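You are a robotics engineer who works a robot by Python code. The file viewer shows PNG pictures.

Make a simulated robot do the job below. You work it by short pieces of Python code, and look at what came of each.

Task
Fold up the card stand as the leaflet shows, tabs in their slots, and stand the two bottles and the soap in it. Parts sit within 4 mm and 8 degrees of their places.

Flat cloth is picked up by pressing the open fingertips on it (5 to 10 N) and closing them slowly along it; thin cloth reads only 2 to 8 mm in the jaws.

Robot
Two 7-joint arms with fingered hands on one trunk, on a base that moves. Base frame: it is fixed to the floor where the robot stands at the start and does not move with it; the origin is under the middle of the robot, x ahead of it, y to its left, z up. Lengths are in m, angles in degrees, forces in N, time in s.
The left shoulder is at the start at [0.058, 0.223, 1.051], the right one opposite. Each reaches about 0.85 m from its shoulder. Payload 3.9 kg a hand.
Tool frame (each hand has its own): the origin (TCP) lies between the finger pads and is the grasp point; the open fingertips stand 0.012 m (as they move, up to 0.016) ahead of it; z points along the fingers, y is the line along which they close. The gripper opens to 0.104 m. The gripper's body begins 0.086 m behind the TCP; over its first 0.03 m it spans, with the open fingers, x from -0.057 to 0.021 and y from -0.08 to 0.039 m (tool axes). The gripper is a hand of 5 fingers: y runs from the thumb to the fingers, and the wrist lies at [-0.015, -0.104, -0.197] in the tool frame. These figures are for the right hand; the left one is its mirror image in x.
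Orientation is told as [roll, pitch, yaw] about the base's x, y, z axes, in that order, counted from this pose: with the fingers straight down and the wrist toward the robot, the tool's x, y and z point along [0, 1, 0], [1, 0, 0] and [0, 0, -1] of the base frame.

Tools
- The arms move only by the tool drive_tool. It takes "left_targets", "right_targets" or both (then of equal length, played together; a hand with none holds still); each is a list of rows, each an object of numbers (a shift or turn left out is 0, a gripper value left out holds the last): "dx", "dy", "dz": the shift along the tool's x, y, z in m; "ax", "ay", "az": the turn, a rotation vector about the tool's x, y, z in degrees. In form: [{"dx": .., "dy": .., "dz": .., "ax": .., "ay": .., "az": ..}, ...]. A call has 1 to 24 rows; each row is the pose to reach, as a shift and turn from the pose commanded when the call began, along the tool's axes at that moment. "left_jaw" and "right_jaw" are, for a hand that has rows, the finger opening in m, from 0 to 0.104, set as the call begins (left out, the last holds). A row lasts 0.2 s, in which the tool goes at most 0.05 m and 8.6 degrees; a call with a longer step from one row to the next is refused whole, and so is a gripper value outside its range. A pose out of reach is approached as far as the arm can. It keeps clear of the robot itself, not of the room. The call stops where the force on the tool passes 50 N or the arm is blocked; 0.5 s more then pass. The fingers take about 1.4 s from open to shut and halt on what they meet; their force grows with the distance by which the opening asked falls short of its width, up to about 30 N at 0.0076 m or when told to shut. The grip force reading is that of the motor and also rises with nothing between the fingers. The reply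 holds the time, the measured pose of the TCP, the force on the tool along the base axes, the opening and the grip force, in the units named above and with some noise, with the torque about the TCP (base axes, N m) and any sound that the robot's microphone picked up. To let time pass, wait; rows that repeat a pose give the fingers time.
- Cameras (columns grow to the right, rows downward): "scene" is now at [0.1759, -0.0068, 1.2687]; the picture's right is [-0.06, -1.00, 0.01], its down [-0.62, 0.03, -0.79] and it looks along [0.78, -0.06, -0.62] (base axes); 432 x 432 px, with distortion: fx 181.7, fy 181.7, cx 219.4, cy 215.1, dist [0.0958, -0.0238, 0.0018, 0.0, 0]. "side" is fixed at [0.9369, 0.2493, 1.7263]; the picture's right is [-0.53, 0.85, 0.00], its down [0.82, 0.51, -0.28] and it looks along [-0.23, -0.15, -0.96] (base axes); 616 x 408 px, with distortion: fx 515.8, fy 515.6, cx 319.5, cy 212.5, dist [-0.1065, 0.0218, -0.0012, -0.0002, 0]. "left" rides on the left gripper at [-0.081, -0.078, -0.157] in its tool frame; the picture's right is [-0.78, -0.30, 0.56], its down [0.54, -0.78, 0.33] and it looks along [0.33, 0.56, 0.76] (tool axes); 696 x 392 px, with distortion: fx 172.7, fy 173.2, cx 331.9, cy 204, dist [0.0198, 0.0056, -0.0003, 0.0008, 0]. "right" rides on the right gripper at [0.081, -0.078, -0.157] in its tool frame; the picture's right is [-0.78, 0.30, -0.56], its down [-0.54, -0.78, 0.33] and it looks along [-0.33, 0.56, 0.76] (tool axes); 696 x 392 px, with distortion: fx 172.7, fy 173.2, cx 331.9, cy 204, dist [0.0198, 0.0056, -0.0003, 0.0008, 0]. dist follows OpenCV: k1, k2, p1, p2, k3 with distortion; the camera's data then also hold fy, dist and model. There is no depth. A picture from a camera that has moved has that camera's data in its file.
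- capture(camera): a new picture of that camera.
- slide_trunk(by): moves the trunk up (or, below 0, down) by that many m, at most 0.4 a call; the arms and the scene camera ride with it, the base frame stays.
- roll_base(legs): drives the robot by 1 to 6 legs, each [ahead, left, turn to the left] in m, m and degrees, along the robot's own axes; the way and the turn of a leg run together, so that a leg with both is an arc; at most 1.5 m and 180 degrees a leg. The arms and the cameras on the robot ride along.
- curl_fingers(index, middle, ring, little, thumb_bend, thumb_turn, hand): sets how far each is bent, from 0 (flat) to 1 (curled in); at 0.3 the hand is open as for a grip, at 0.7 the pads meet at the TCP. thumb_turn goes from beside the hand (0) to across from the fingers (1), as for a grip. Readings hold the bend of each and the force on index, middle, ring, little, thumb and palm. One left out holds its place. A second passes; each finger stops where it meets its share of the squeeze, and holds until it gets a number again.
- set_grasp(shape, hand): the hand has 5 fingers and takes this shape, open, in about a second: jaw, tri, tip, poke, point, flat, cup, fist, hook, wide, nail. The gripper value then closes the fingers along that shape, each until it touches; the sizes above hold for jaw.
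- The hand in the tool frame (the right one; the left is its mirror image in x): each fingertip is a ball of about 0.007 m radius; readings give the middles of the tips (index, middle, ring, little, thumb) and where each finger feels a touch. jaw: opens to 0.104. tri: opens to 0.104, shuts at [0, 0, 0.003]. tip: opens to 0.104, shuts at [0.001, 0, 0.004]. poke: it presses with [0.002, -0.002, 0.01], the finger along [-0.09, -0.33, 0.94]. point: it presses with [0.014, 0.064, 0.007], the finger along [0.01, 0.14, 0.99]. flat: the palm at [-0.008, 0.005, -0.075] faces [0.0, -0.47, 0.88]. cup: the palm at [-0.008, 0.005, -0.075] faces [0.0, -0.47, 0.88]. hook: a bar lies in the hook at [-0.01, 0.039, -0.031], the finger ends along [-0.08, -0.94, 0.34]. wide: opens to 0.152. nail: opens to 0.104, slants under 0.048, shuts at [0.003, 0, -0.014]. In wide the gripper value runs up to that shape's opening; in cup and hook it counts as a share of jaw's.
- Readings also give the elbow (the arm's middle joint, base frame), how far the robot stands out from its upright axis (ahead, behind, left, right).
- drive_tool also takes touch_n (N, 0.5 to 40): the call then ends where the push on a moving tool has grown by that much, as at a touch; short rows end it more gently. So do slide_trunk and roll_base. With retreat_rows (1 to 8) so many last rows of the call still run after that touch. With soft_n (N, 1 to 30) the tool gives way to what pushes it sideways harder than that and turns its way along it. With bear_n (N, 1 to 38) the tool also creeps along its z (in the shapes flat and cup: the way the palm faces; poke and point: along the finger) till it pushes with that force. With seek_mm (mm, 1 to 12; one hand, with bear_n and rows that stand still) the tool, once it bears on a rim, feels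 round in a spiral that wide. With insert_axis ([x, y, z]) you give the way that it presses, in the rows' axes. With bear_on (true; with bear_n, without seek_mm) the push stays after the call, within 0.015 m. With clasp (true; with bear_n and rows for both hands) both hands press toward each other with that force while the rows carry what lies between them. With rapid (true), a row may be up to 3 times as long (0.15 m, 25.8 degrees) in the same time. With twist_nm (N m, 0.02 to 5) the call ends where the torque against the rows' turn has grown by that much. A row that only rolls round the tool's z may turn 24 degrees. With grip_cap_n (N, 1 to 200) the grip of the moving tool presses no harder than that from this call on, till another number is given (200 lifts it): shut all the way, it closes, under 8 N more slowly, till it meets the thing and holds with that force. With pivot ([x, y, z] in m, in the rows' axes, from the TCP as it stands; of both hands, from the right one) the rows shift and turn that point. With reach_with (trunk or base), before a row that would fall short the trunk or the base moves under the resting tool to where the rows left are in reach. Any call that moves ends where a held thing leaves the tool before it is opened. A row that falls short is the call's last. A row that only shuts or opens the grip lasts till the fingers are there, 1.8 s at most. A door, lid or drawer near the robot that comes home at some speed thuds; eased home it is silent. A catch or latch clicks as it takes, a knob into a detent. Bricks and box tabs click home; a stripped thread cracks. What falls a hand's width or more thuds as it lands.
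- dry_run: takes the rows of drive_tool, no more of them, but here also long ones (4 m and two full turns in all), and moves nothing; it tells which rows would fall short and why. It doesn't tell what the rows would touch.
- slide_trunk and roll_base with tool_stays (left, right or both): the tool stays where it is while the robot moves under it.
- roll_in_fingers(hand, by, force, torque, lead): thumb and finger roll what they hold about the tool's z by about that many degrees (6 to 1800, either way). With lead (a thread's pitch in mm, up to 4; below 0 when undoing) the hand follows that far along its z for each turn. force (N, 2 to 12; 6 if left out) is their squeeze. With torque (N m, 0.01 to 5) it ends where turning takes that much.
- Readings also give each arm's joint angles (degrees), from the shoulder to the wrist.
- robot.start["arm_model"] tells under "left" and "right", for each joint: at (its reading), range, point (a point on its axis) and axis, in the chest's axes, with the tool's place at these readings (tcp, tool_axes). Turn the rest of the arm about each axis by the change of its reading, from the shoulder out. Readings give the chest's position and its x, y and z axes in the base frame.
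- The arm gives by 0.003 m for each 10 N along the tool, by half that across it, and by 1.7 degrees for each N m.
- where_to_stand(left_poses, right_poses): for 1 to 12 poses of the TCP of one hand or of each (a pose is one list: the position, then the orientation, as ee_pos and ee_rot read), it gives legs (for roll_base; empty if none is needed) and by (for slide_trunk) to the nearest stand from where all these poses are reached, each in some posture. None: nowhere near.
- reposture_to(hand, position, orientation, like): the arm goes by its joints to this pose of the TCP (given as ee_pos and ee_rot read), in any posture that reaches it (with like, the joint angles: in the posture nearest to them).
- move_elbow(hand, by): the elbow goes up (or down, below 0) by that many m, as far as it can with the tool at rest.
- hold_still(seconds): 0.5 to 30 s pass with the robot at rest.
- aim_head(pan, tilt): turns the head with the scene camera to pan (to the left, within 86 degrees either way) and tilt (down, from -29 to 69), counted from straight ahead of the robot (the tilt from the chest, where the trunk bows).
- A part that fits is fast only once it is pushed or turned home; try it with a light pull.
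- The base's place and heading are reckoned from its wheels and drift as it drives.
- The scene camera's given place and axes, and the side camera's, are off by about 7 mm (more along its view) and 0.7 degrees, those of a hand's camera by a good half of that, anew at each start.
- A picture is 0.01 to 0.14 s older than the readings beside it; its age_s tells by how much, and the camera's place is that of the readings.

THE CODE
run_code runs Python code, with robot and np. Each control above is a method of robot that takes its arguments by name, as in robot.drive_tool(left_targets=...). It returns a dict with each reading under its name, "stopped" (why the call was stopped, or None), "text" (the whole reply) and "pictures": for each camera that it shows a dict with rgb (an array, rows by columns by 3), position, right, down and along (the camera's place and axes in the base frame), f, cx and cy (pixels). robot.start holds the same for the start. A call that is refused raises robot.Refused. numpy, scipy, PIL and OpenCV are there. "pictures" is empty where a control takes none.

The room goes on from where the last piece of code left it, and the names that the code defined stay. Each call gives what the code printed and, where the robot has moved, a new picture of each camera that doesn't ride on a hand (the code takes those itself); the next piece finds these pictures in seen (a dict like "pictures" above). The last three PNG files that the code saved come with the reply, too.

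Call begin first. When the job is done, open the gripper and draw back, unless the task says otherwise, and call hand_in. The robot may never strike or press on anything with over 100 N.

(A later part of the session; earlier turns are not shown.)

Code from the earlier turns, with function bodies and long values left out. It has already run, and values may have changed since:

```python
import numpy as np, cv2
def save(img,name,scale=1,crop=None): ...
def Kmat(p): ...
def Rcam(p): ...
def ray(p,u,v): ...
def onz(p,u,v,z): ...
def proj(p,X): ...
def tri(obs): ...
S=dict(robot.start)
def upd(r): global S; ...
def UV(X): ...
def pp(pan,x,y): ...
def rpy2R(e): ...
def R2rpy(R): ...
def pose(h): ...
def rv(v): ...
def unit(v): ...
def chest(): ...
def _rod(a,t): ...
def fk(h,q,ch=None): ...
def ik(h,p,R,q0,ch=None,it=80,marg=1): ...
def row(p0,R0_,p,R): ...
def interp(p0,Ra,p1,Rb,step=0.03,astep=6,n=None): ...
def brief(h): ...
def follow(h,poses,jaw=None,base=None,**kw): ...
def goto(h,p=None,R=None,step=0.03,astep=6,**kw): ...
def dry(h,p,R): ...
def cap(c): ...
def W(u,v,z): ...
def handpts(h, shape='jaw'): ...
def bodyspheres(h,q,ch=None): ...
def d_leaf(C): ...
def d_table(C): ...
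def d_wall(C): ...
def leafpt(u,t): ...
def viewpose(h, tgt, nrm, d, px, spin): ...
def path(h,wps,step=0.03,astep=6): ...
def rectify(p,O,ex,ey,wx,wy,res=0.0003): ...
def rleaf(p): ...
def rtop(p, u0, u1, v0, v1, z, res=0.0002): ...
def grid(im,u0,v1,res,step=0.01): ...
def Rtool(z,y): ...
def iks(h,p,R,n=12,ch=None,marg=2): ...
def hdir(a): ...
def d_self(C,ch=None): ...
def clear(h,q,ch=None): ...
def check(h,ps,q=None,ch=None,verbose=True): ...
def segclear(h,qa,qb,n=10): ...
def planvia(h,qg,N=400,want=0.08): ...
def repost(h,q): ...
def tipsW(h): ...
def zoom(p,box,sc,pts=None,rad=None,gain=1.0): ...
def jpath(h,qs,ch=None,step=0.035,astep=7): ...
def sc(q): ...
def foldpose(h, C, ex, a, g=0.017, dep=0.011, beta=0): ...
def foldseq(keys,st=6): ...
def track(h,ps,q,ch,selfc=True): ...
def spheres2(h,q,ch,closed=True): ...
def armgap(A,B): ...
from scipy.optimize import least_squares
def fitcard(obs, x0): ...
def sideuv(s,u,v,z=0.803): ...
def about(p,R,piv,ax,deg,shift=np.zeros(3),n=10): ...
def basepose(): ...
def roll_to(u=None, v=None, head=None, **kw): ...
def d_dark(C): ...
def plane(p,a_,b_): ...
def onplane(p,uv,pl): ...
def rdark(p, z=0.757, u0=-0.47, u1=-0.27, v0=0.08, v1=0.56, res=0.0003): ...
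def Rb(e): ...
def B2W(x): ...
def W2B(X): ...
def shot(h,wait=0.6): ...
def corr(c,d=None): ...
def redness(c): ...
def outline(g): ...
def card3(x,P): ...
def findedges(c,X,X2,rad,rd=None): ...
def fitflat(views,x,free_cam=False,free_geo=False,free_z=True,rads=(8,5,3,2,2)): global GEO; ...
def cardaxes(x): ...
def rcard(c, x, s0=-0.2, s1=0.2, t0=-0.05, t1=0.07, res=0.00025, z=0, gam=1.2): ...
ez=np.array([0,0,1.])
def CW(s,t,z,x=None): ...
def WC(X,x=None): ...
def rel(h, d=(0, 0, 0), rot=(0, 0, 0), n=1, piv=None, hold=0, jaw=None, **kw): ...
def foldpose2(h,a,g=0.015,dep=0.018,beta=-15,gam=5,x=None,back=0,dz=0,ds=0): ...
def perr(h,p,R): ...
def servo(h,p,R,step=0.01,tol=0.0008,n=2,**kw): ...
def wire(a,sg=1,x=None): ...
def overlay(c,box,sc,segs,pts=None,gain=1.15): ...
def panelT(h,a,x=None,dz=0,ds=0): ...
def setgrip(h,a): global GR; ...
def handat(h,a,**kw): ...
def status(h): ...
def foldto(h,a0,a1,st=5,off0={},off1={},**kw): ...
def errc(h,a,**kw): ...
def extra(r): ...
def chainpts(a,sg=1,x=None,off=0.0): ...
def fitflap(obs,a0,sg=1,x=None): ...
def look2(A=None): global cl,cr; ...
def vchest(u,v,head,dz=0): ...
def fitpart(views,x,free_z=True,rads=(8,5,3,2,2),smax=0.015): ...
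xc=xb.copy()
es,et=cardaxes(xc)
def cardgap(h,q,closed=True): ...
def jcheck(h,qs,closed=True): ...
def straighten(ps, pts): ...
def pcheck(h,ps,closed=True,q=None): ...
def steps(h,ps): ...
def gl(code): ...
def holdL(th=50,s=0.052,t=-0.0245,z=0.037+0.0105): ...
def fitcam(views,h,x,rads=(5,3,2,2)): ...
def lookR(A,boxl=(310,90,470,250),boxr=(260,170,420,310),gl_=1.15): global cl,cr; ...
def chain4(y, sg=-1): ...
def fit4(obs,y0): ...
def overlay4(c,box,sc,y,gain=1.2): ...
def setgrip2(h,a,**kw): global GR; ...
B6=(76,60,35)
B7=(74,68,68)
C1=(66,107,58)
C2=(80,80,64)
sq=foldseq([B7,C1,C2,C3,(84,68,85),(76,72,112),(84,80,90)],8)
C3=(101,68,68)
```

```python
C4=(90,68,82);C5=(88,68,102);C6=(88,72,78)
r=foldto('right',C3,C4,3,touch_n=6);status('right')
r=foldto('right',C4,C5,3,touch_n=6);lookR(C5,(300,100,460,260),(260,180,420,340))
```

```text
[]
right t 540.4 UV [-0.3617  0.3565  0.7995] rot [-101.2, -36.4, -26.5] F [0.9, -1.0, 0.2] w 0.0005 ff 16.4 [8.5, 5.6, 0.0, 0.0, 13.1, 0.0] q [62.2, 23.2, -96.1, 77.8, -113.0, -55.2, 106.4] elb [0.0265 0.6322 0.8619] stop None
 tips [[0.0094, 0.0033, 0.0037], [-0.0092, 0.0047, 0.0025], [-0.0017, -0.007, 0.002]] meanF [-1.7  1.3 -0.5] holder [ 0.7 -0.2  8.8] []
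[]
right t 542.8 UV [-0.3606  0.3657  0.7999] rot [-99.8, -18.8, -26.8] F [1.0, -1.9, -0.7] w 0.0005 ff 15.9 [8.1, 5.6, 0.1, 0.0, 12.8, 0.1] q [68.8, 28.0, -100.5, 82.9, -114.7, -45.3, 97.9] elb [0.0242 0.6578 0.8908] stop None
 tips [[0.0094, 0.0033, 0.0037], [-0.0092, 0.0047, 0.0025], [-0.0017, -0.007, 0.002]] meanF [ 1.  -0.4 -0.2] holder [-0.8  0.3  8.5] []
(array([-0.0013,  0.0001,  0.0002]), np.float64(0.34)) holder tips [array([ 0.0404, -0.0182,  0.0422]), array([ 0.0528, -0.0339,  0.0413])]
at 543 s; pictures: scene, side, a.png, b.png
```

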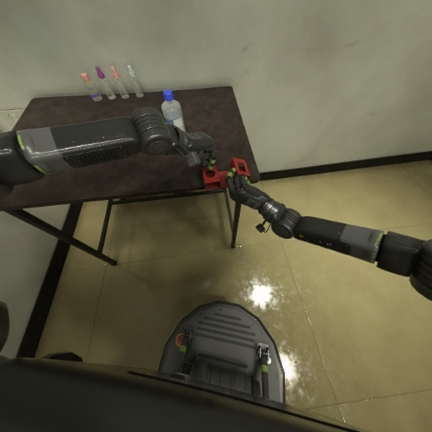

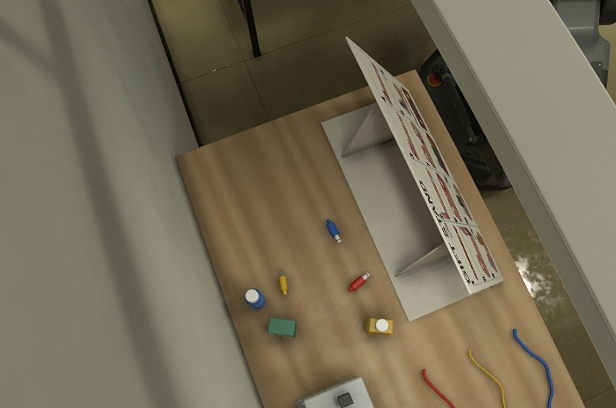

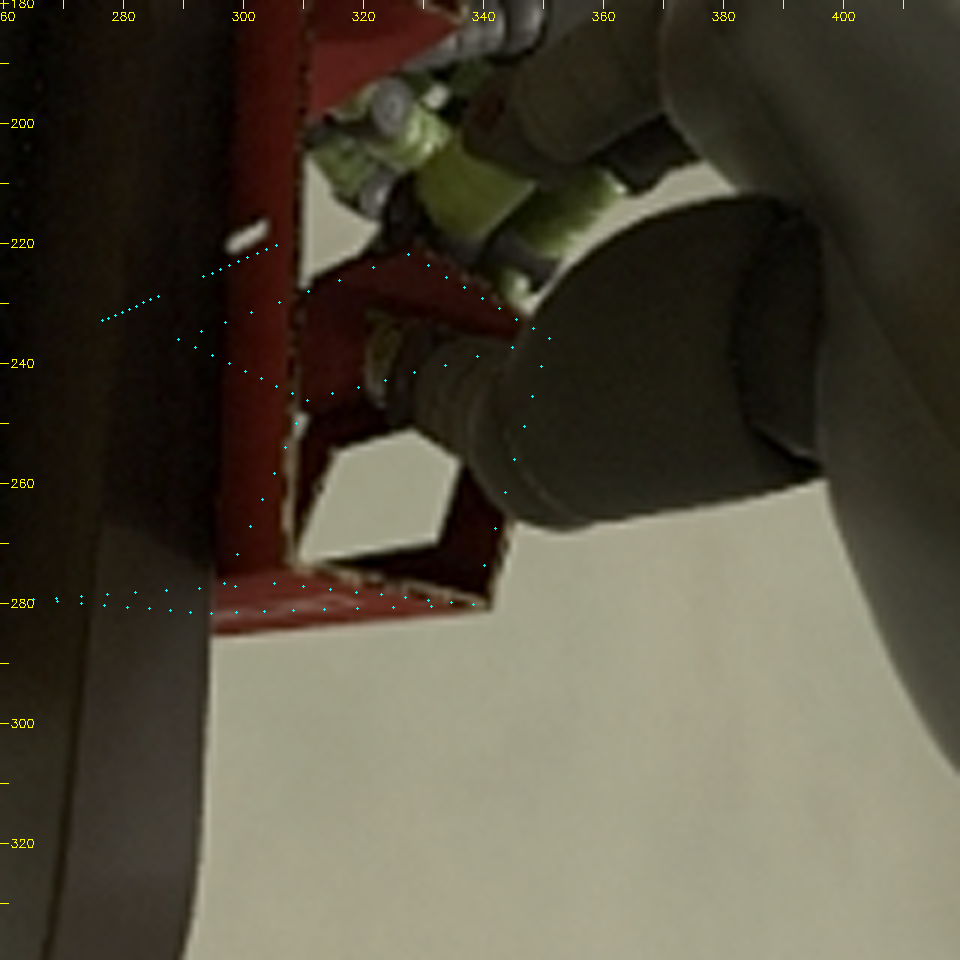

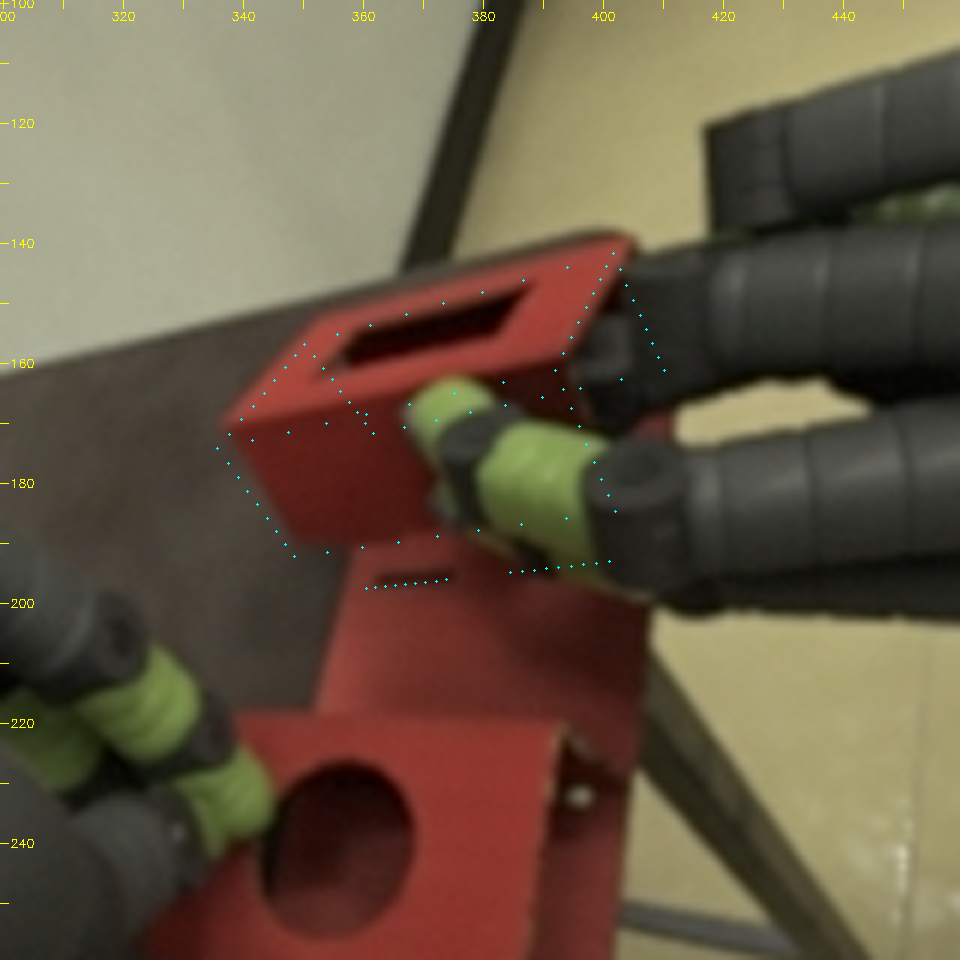

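```python
C6=(86,74,80)
r=foldto('right',C5,C6,3,touch_n=6);upd(robot.hold_still(seconds=0.5));status('right')
r=rel('right',(0,0,0),n=1,hold=3,jaw=0.014);extra(r)
lookR(C6,(300,100,460,260),(260,180,420,340));print([WC(p_).round(4) for p_ in tipsW('right')[[0,1,4]]])
```

```text
[]
right t 545.5 UV [-0.3612  0.359   0.7976] rot [-101.4, -36.3, -26.3] F [0.0, -0.5, -0.1] w 0.0005 ff 15.9 [7.6, 5.9, 0.0, 0.0, 12.9, 0.0] q [63.0, 23.4, -97.6, 77.7, -112.2, -56.3, 106.3] elb [0.0242 0.6341 0.8604] stop None
 tips [[0.0094, 0.0033, 0.0037], [-0.0092, 0.0047, 0.0025], [-0.0017, -0.007, 0.002]] meanF [ 0.8 -1.   0.4] holder [-0.7  0.3  8.5] []
[]
right t 548.1 UV [-0.3607  0.3589  0.7976] rot [-101.4, -36.3, -26.2] F [0.9, 0.1, -0.2] w 0.0128 ff 0.1 [0.0, 0.0, 0.0, 0.0, 0.0, 0.0] q [63.0, 23.4, -97.6, 77.8, -112.2, -56.3, 106.3] elb [0.0242 0.6341 0.8604] stop None
 tips [[0.0089, 0.0123, 0.0032], [-0.0084, 0.014, 0.0042], [0.0003, -0.0143, 0.0029]] meanF [ 0.1 -0.3 -0. ] holder [-0.5 -0.1  8.9] []
(array([ 0.0009, -0.0004, -0.0003]), np.float64(0.39)) holder tips [array([ 0.0406, -0.0183,  0.0422]), array([ 0.053 , -0.034 ,  0.0413])]
[array([-0.0067,  0.0148,  0.0377]), array([-0.0157,  0.0164,  0.0525]), array([-0.0331,  0.0142,  0.0287])]
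at 548 s; pictures: scene, side, a.png, b.png
```

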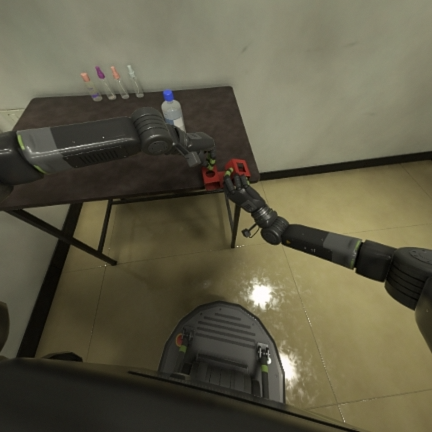

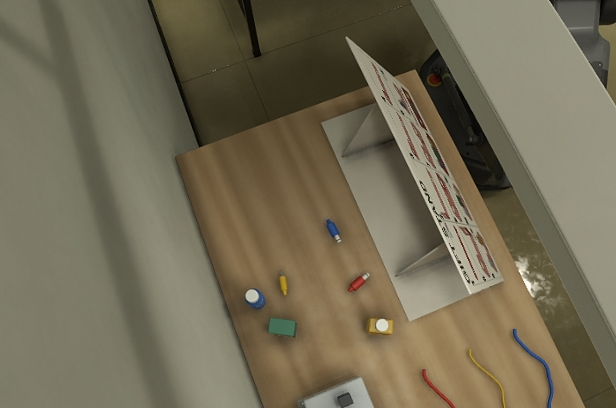

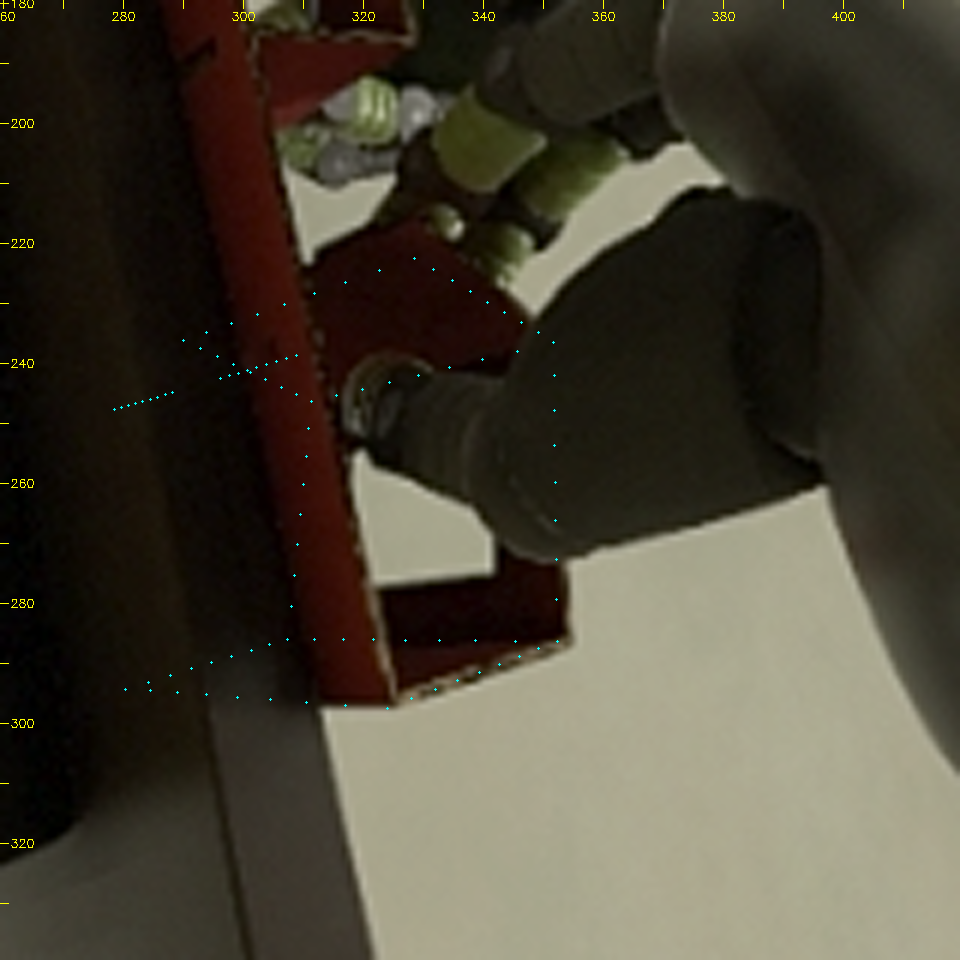

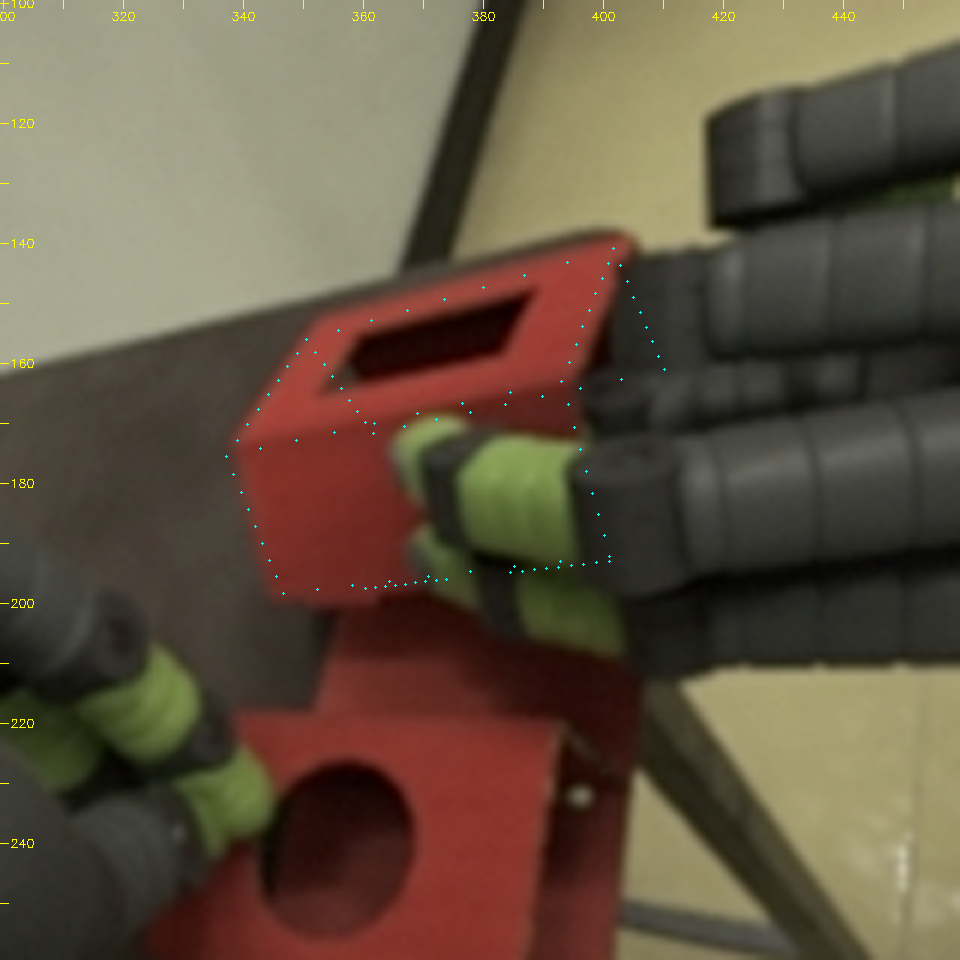

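```python
r=rel('right',et*0.045,n=6,touch_n=3);extra(r)
r=rel('right',et*0.01+ez*0.0-es*0.03,n=3,touch_n=3)
C7=(85,76,68)
cr=shot('right');cl=cap('left');cl['hand']='left';status('right')
save(overlay(cr,np.array([240,150,380,290]),7,wire(C7,-1)+wire((90,90,90),1),gain=1.4),'a.png')
save(overlay(cl,np.array([310,120,450,290]),6,wire(C7,-1)+wire((90,90,90),1),gain=1.3),'b.png')
```

```text
[]
right t 552.8 UV [-0.306   0.3918  0.798 ] rot [-101.4, -36.4, -26.3] F [0.6, -0.2, 1.1] w 0.0128 ff 0.0 [0.1, 0.1, 0.1, 0.1, 0.0, 0.1] q [60.9, 33.3, -98.5, 88.8, -113.8, -57.8, 103.7] elb [0.0673 0.6723 0.8677] stop None
 tips [[0.0089, 0.0123, 0.0032], [-0.0084, 0.014, 0.0042], [0.0003, -0.0143, 0.0029]] meanF [ 0.1  0.2 -0. ] holder [-0.   0.2  8.1] []
at 553 s; pictures: scene, side, a.png, b.png
```

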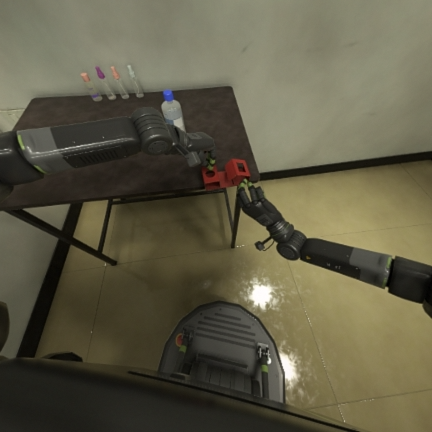

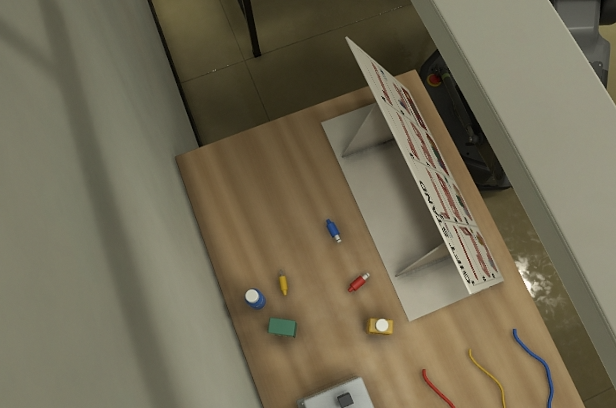

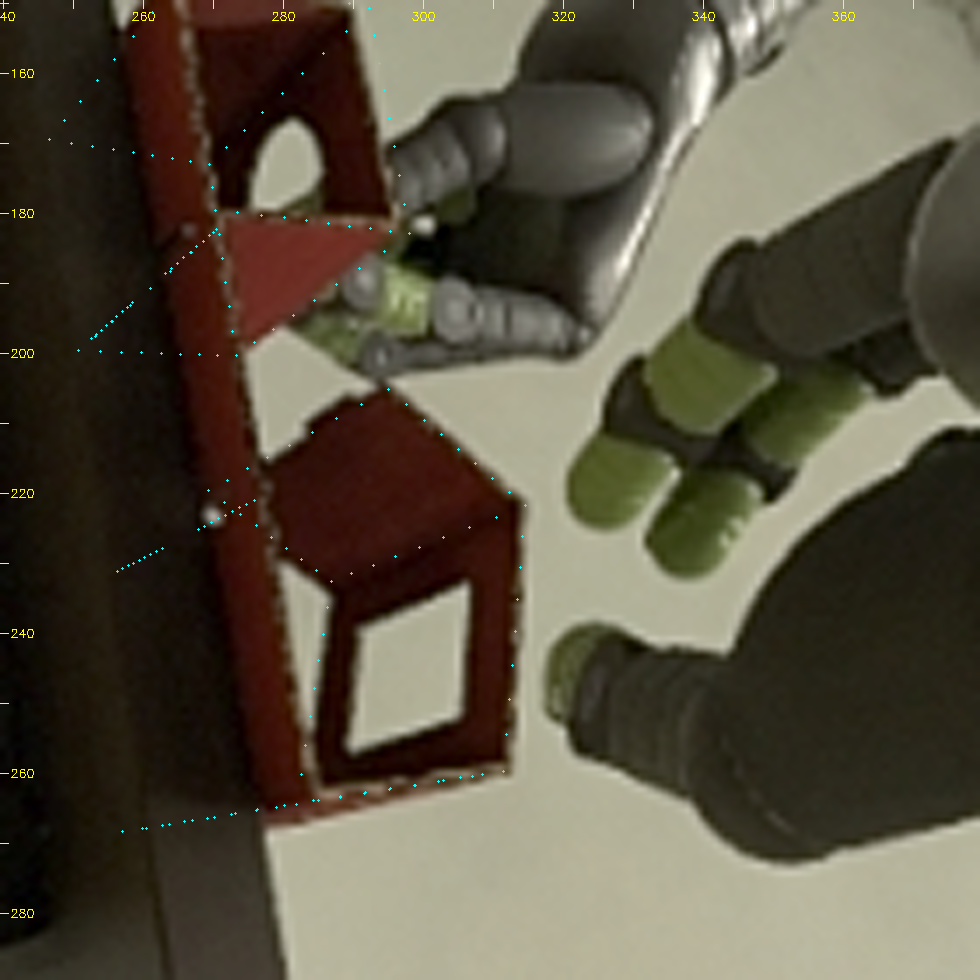

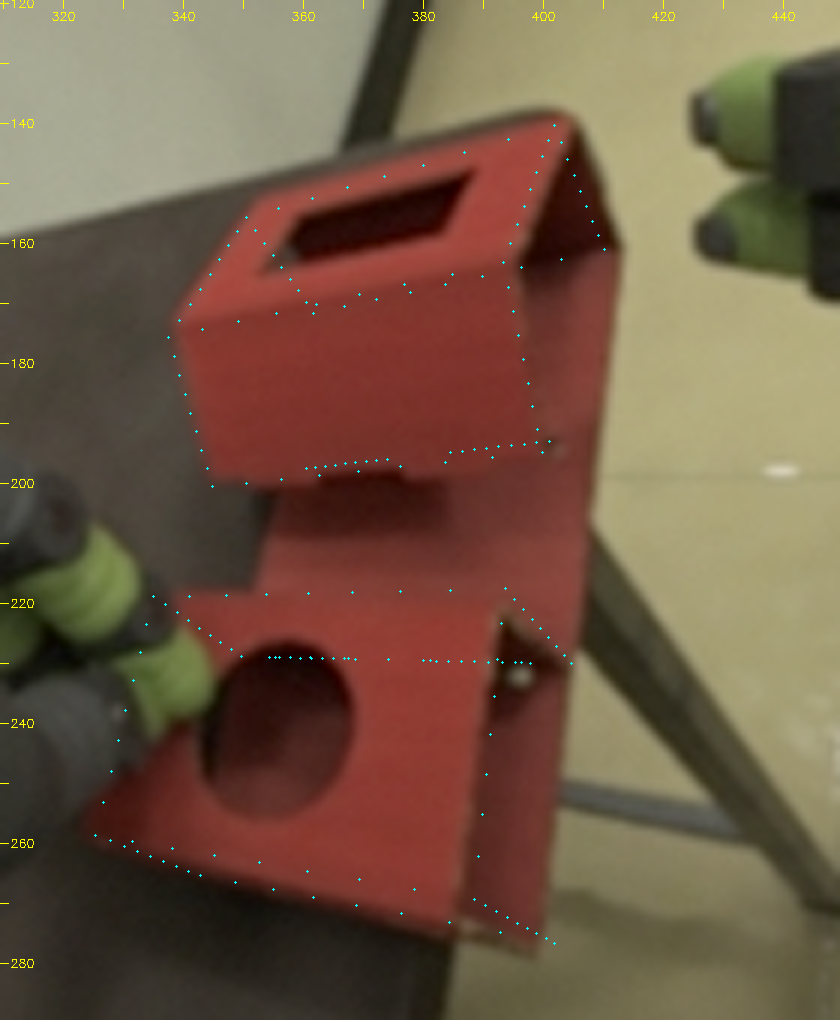

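```python
def xof(y): x=xc.copy();x[:3]+=y[0]*es+y[1]*et;x[3]+=np.radians(y[2]);return x
def fitboth(obs,a0,camsig=1.0):
    def res(y):
        x=xof(y);P={-1:[chainpts(y[3:6],-1,x,o_) for o_ in(0,0.001)],1:[chainpts((90,90,90),1,x,o_) for o_ in(0,0.001)]}
        out=[]
        for c_,sg,k,uv,o_ in obs:
            d=y[6:8] if c_['hand']=='right' else y[8:10];out.append(proj(corr(c_),P[sg][o_][k])[0]+d-uv)
        return np.concatenate(out+[y[6:]/camsig*0.7])
    o=least_squares(res,np.r_[0,0,0,a0,0,0,0,0.],x_scale=[.001,.001,1,1,1,1,1,1,1,1]);print(o.x.round(4));print(o.fun.round(1));return o.x
obs=[(cr,-1,(0,1),(285.3,263),0),(cr,-1,(1,1),(312,259.5),0),(cr,-1,(2,1),(313.8,221),0),(cr,-1,(3,1),(294.7,205),0),(cr,-1,(2,-1),(287,234.5),0),(cr,1,(3,1),(270.5,180),0),(cr,1,(2,1),(295,181.3),0),
(cl,-1,(1,-1),(352.5,152),1),(cl,-1,(1,1),(405,139),1),(cl,-1,(2,-1),(339,173.3),1),(cl,-1,(2,1),(395.5,163),1),(cl,-1,(3,-1),(345.5,200),1),(cl,-1,(0,1),(413,161),1),(cl,1,(0,1),(399,278),1),(cl,1,(2,1),(393,220),1),(cl,1,(1,1),(385,274.5),1),(cl,1,(1,-1),(322.5,258.5),1)]
y=fitboth(obs,C7)
```

```text
[ 0.0012  0.0012 -2.632  82.5381 78.3126 67.0355 -1.5049  1.2932 -0.4903 -0.1593]
[-0.7 -1.   0.  -0.1  0.3  0.6 -0.5 -0.3 -0.7  0.3  1.1 -1.1  1.2  0.9  0.7  0.9  0.5 -0.1 -0.4  0.3 -0.5  0.1 -0.4 -0.6  0.3  0.9  0.1  1.  -0.2 -1.2 -0.3
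 -1.3  0.4 -0.  -1.1  0.9 -0.3 -0.1]
at 553 s; pictures: none, as the robot has not moved
```

```python
def fitboth(obs,a0,sr=0.3,sl=2.0):
    def res(y):
        x=xof(y);x[2]+=y[10];P={-1:[chainpts(y[3:6],-1,x,o_) for o_ in(0,0.001)],1:[chainpts((90,90,90),1,x,o_) for o_ in(0,0.001)]}
        out=[]
        for c_,sg,k,uv,o_ in obs:
            d=y[6:8] if c_['hand']=='right' else y[8:10];out.append(proj(corr(c_),P[sg][o_][k])[0]+d-uv)
        return np.concatenate(out+[y[6:8]/sr*0.7,y[8:10]/sl*0.7,[y[10]/0.002*0.7]])
    o=least_squares(res,np.r_[0,0,0,a0,0,0,0,0.,0],x_scale=[.001,.001,1,1,1,1,1,1,1,1,.001]);print(o.x.round(4));print(o.fun.round(1));return o.x
y=fitboth(obs,C7)
xn=xof(y);xn[2]+=y[10];xc=xn;es,et=cardaxes(xc);C7=tuple(y[3:6]);print(UV(xc[:3]),np.degrees(xc[3])-54.4)
save(overlay(cr,np.array([240,150,380,290]),7,wire(C7,-1)+wire((90,90,90),1),gain=1.4),'a.png')
for beta in(2,0,-2):
    ps=[foldpose2('right',C7,beta=beta,g=0.0135,dep=0.019,back=b_) for b_ in(0.05,0.03,0)]+[foldpose2('right',a,beta=beta,g=0.0135,dep=0.019) for a in foldseq([C7,(86,70,110),(90,80,96),(90,90,90)],8)]
    Q=pcheck('right',ps)
```

```text
[ 0.0005  0.0012 -2.6584 81.6401 79.3479 66.8135 -0.2774  0.3087 -1.2412 -0.146  -0.0017]
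[-0.9 -1.   0.3  0.3  0.5  0.6 -0.4 -0.4 -0.4  0.3  1.  -1.7  1.4  0.2  0.7  1.1  0.3  0.2 -0.1  0.4 -0.5  0.3 -0.3 -0.7 -0.   1.3 -0.1  0.6 -0.3 -1.1 -0.3
 -1.7  0.7 -0.3 -0.6  0.7 -0.4 -0.1 -0.6]
[-0.3762  0.3356  0.759 ] 271.11341805825975
right 14 err 0.0002 marg 47.3 clear [ 0.684  0.641  1.028 -0.006  0.203] card 0.004 arm 0.051 q [  72.   32.  -97.   93. -104.  -19.   80.]
right 14 err 0.0001 marg 47.6 clear [ 0.684  0.641  1.028 -0.006  0.2  ] card 0.004 arm 0.051 q [  71.   32.  -98.   92. -106.  -21.   80.]
right 14 err 0.0002 marg 47.6 clear [ 0.684  0.641  1.028 -0.006  0.197] card 0.004 arm 0.051 q [  71.   31.  -98.   91. -108.  -23.   80.]
at 553 s; pictures: a.png
```

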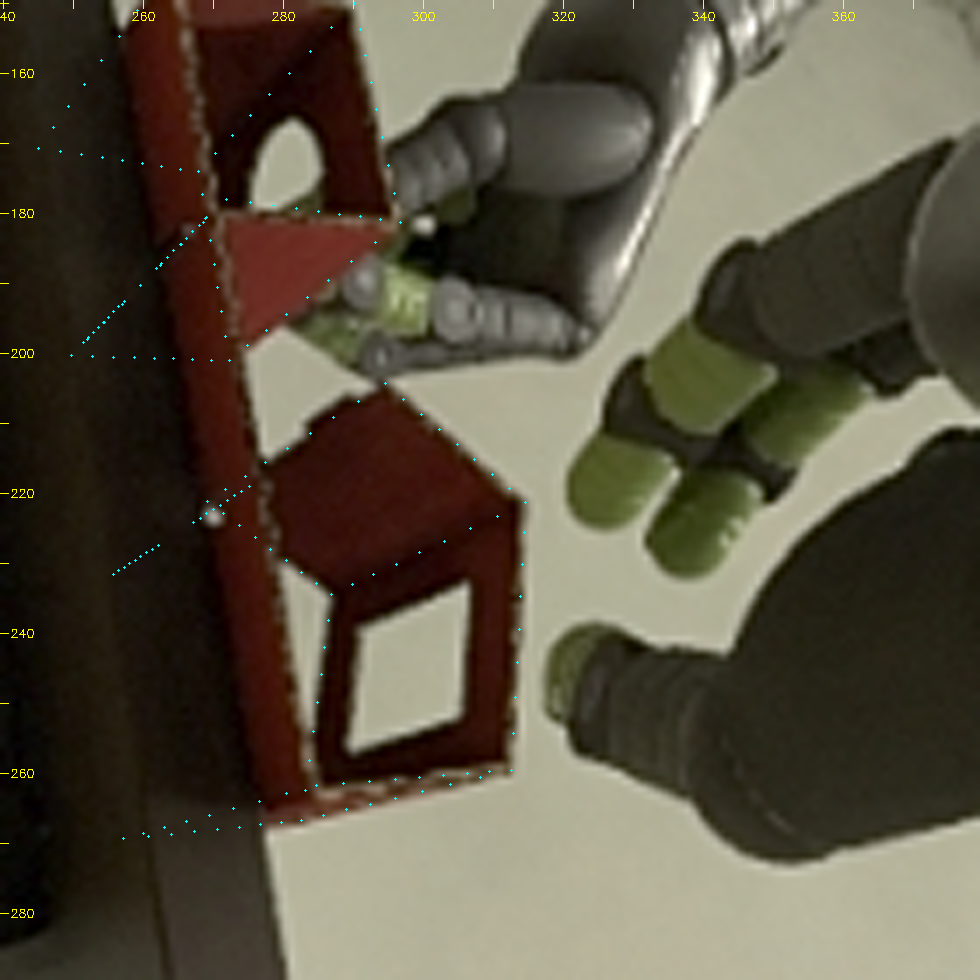

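```python
xc[2]+=0.0008
GP=dict(beta=0,g=0.0135,dep=0.0195)
servo('right',*foldpose2('right',C7,back=0.035,**GP),step=0.015,touch_n=3,jaw=0.018)
servo('right',*foldpose2('right',C7,**GP),step=0.006,touch_n=3)
lookR(C7,(300,100,460,260),(260,180,420,340))
o_,Rp=panelT('right',C7);print(((tipsW('right')[[0,1,4]]-o_)@Rp).round(4))
```

```text
servo right [0.0014 0.0608]
servo right [0.0007 0.0608]
right t 561.8 UV [-0.3573  0.3594  0.7992] rot [-94.6, -42.0, -27.7] F [0.3, 0.3, -1.1] w 0.0164 ff 0.1 [0.0, 0.0, 0.0, 0.0, 0.0, 0.0] q [63.4, 25.3, -96.9, 81.6, -109.6, -52.9, 111.5] elb [0.0307 0.6428 0.8677] stop None
 tips [[0.009, 0.0159, 0.0037], [-0.0074, 0.0164, 0.004], [0.0003, -0.0169, 0.0028]] meanF [0.1 0.1 0.1] holder [-0.2  0.2  8.8] []
(array([-0.0011,  0.0008,  0.0016]), np.float64(11.04)) holder tips [array([ 0.0416, -0.0178,  0.0422]), array([ 0.0541, -0.0328,  0.0421])]
[[ 0.0224 -0.0171 -0.0153]
 [ 0.006  -0.0168 -0.0158]
 [ 0.0137 -0.0151  0.0174]]
at 562 s; pictures: scene, side, a.png, b.png
```

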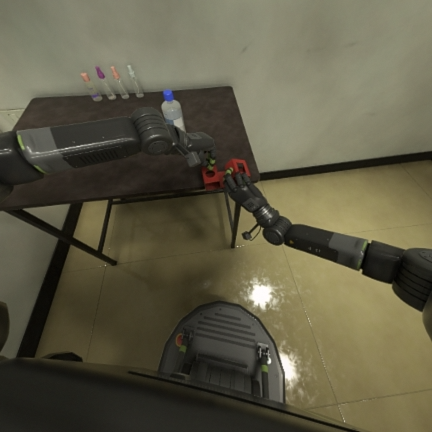

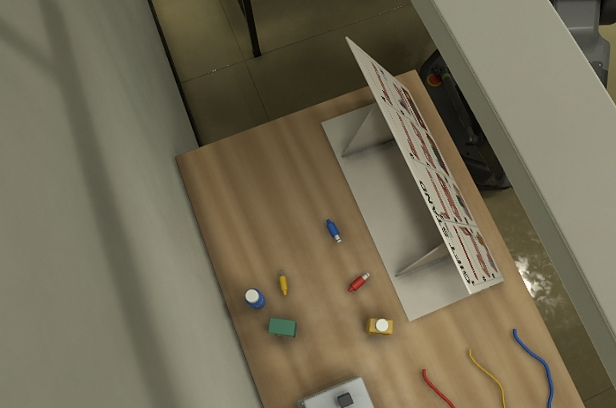

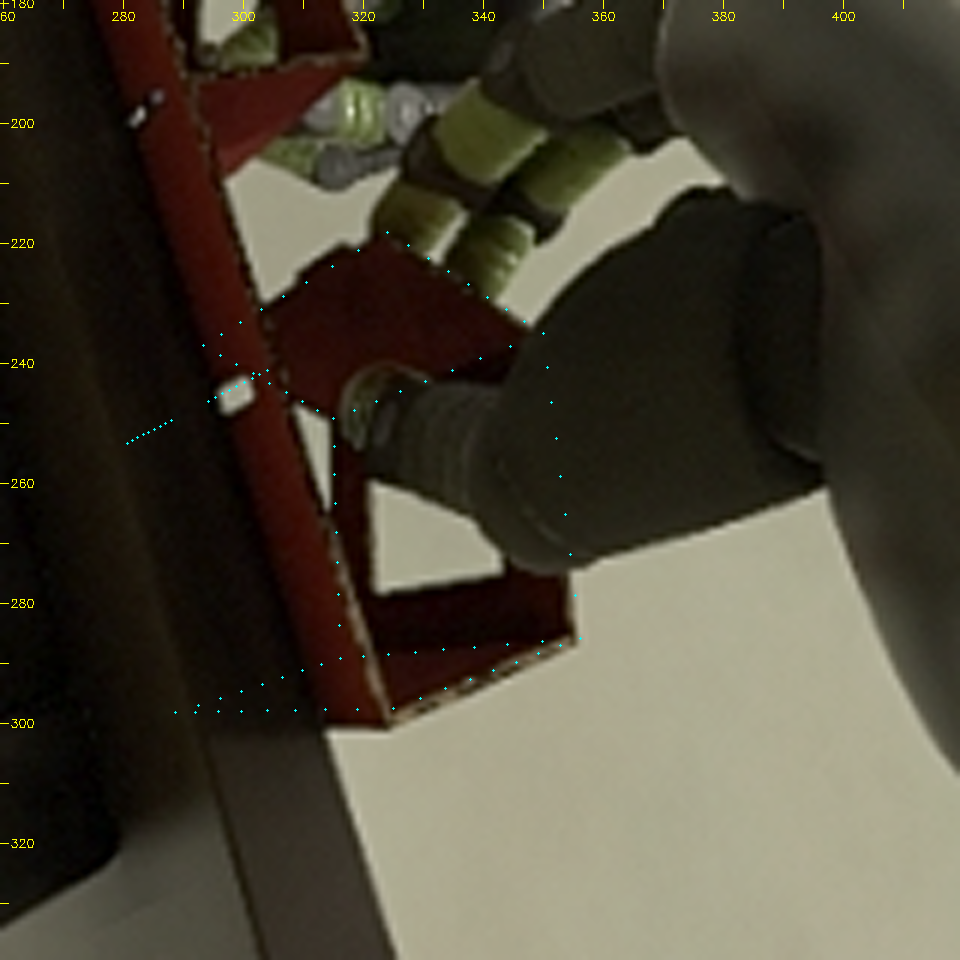

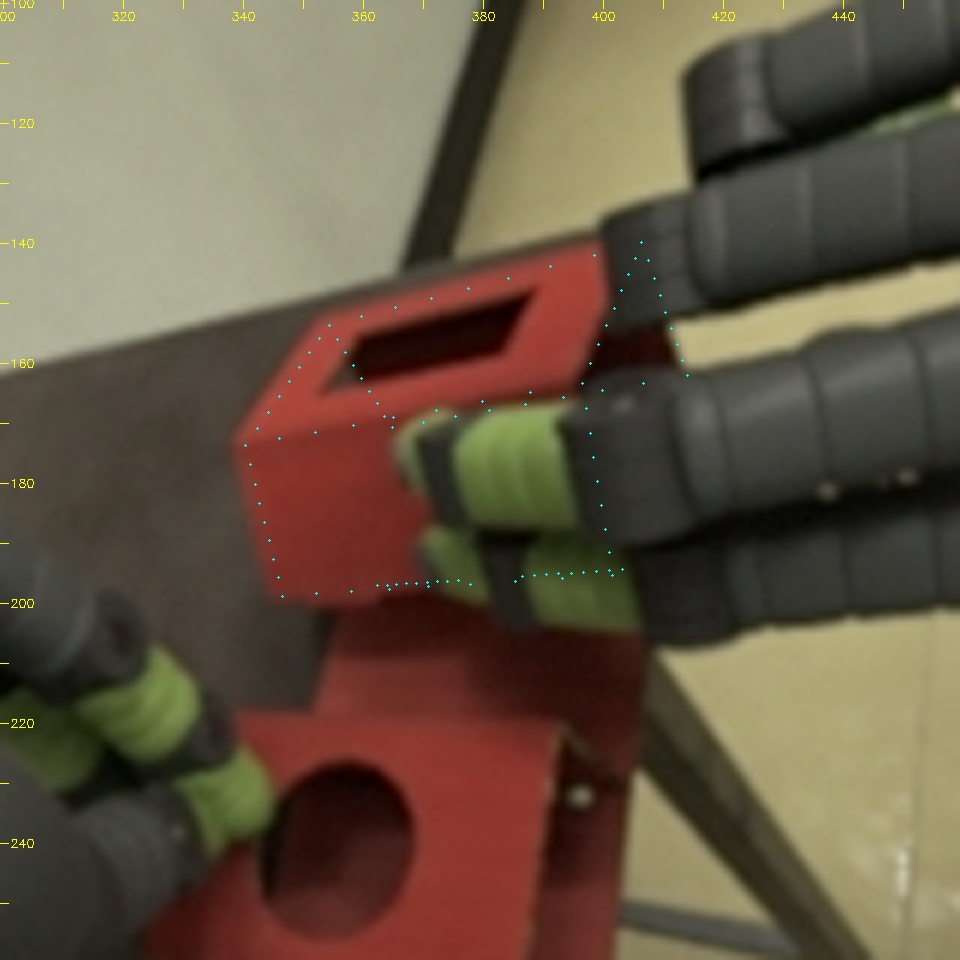

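```python
r=rel('right',(0,0,0),n=1,hold=2,jaw=0.0,grip_cap_n=15);extra(r)
upd(robot.hold_still(seconds=0.5));setgrip('right',C7)
lookR(C7,(300,100,460,260),(260,180,420,340))
o_,Rp=panelT('right',C7);print(((tipsW('right')[[0,1,4]]-o_)@Rp).round(4))
```

```text
[]
grip [ 0.0134 -0.019   0.0008]
right t 564.4 UV [-0.3574  0.3593  0.7992] rot [-94.6, -42.0, -27.7] F [0.4, -1.1, 0.4] w 0.0001 ff 14.8 [6.7, 6.7, 0.0, 0.1, 13.3, 0.0] q [63.4, 25.3, -96.9, 81.5, -109.6, -52.9, 111.5] elb [0.0293 0.6453 0.8673] stop None
 tips [[0.0089, 0.0067, 0.0031], [-0.008, 0.0061, 0.0035], [0.0002, -0.005, 0.0032]] meanF [ 0.  -0.9  0. ] holder [-0.2  0.1  8.5] []
(array([0.0001, 0.0002, 0.    ]), np.float64(0.0)) holder tips [array([ 0.0416, -0.0178,  0.0422]), array([ 0.0541, -0.0328,  0.0421])]
[[ 0.0224 -0.0167 -0.0062]
 [ 0.0055 -0.0163 -0.0056]
 [ 0.0137 -0.0156  0.0055]]
at 564 s; pictures: scene, side, a.png, b.png
```

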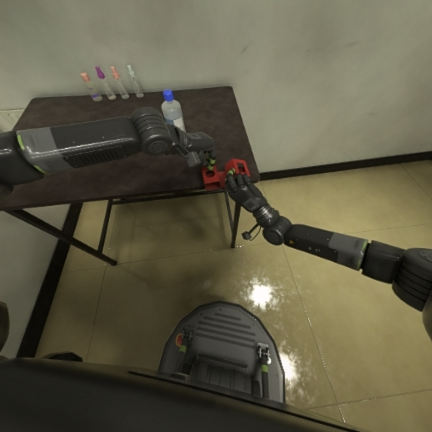

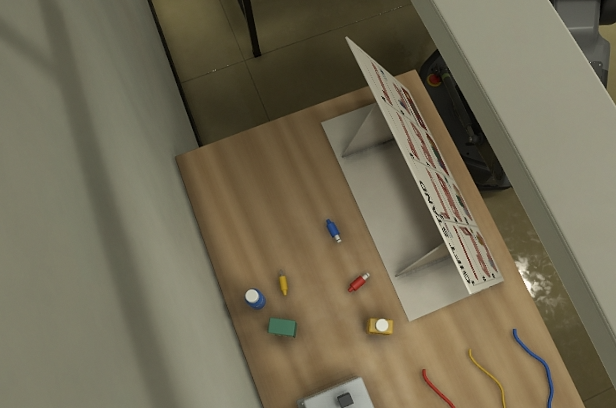

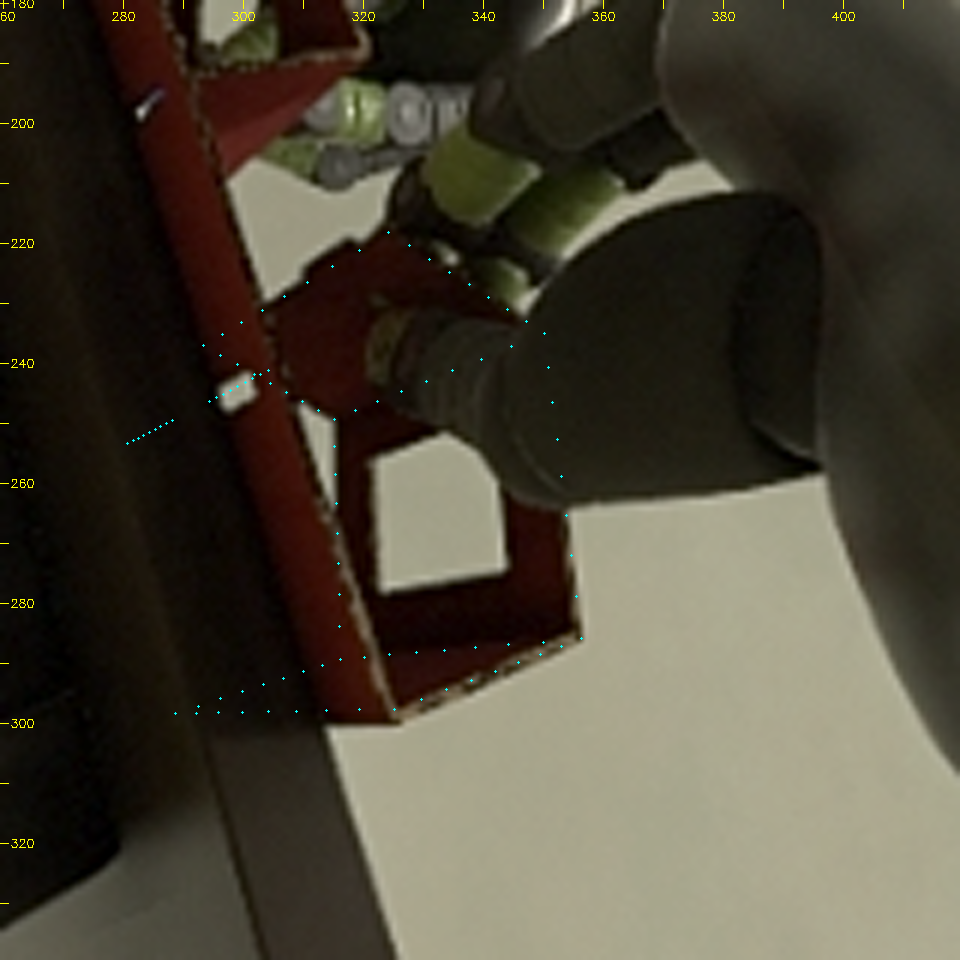

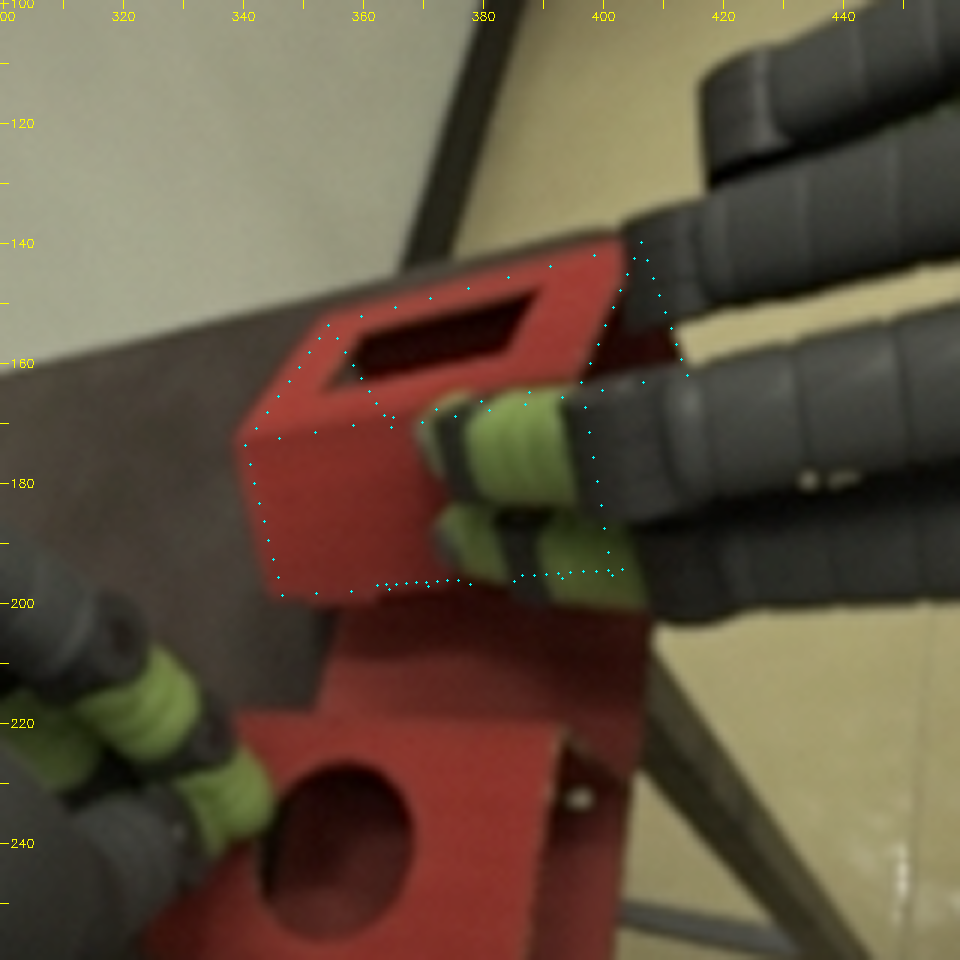

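```python
D1=(103,68,68);D2=(92,70,85);D3=(88,70,110)
r=foldto('right',C7,D1,3,touch_n=6);lookR(D1,(300,100,460,260),(260,180,420,340))
save(overlay(cr,np.array([260,180,420,340]),6,wire(D1,-1),gain=1.3),'c.png')
if not r['stopped']:
    r=foldto('right',D1,D2,3,touch_n=6);status('right')
    r=foldto('right',D2,D3,3,touch_n=6);lookR(D3,(300,100,460,260),(260,180,420,340))
```

```text
[]
right t 567.2 UV [-0.3566  0.3459  0.7897] rot [-92.9, -30.8, -28.9] F [-0.5, 1.9, -0.4] w 0.0001 ff 14.7 [7.0, 6.3, 0.0, 0.0, 15.4, 0.0] q [65.1, 26.0, -97.9, 83.8, -109.7, -45.3, 103.2] elb [0.0282 0.6468 0.8754] stop None
 tips [[0.0089, 0.0067, 0.0031], [-0.0084, 0.0049, 0.0028], [0.0001, -0.006, 0.0033]] meanF [-2.1  1.4 -0.6] holder [ 1.2 -0.8  8.8] []
(array([0.0005, 0.0008, 0.0006]), np.float64(0.26)) holder tips [array([ 0.0426, -0.0192,  0.0427]), array([ 0.0547, -0.0331,  0.0421])]
[]
right t 568.8 UV [-0.357   0.3563  0.7948] rot [-91.9, -22.9, -29.2] F [1.3, -0.1, 0.0] w 0.0001 ff 14.7 [7.1, 7.0, 0.0, 0.0, 13.3, 0.1] q [68.1, 29.0, -98.2, 87.3, -109.5, -38.8, 98.9] elb [0.032  0.6642 0.8922] stop None
 tips [[0.0091, 0.0067, 0.0037], [-0.0076, 0.0064, 0.0041], [0.0002, -0.0046, 0.0034]] meanF [-2.1  1.4 -0.6] holder [ 1.2 -0.8  8.8] []
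[]
right t 571.8 UV [-0.3585  0.3658  0.8007] rot [-90.5, -2.5, -29.3] F [0.1, -1.5, -2.0] w 0.0001 ff 14.9 [7.7, 6.0, 0.1, 0.0, 18.1, 0.1] q [73.1, 33.0, -97.8, 93.5, -105.7, -22.0, 83.0] elb [0.0325 0.6827 0.9191] stop None
 tips [[0.008, 0.0067, 0.0031], [-0.0076, 0.0064, 0.0041], [-0.0006, -0.0044, 0.0036]] meanF [ 1.2 -0.8 -1.7] holder [-0.4 -0.1  9.2] []
(array([-0.0007, -0.0008,  0.0017]), np.float64(0.59)) holder tips [array([ 0.041 , -0.0179,  0.042 ]), array([ 0.0534, -0.0346,  0.0417])]
at 572 s; pictures: scene, side, c.png, a.png, b.png
```

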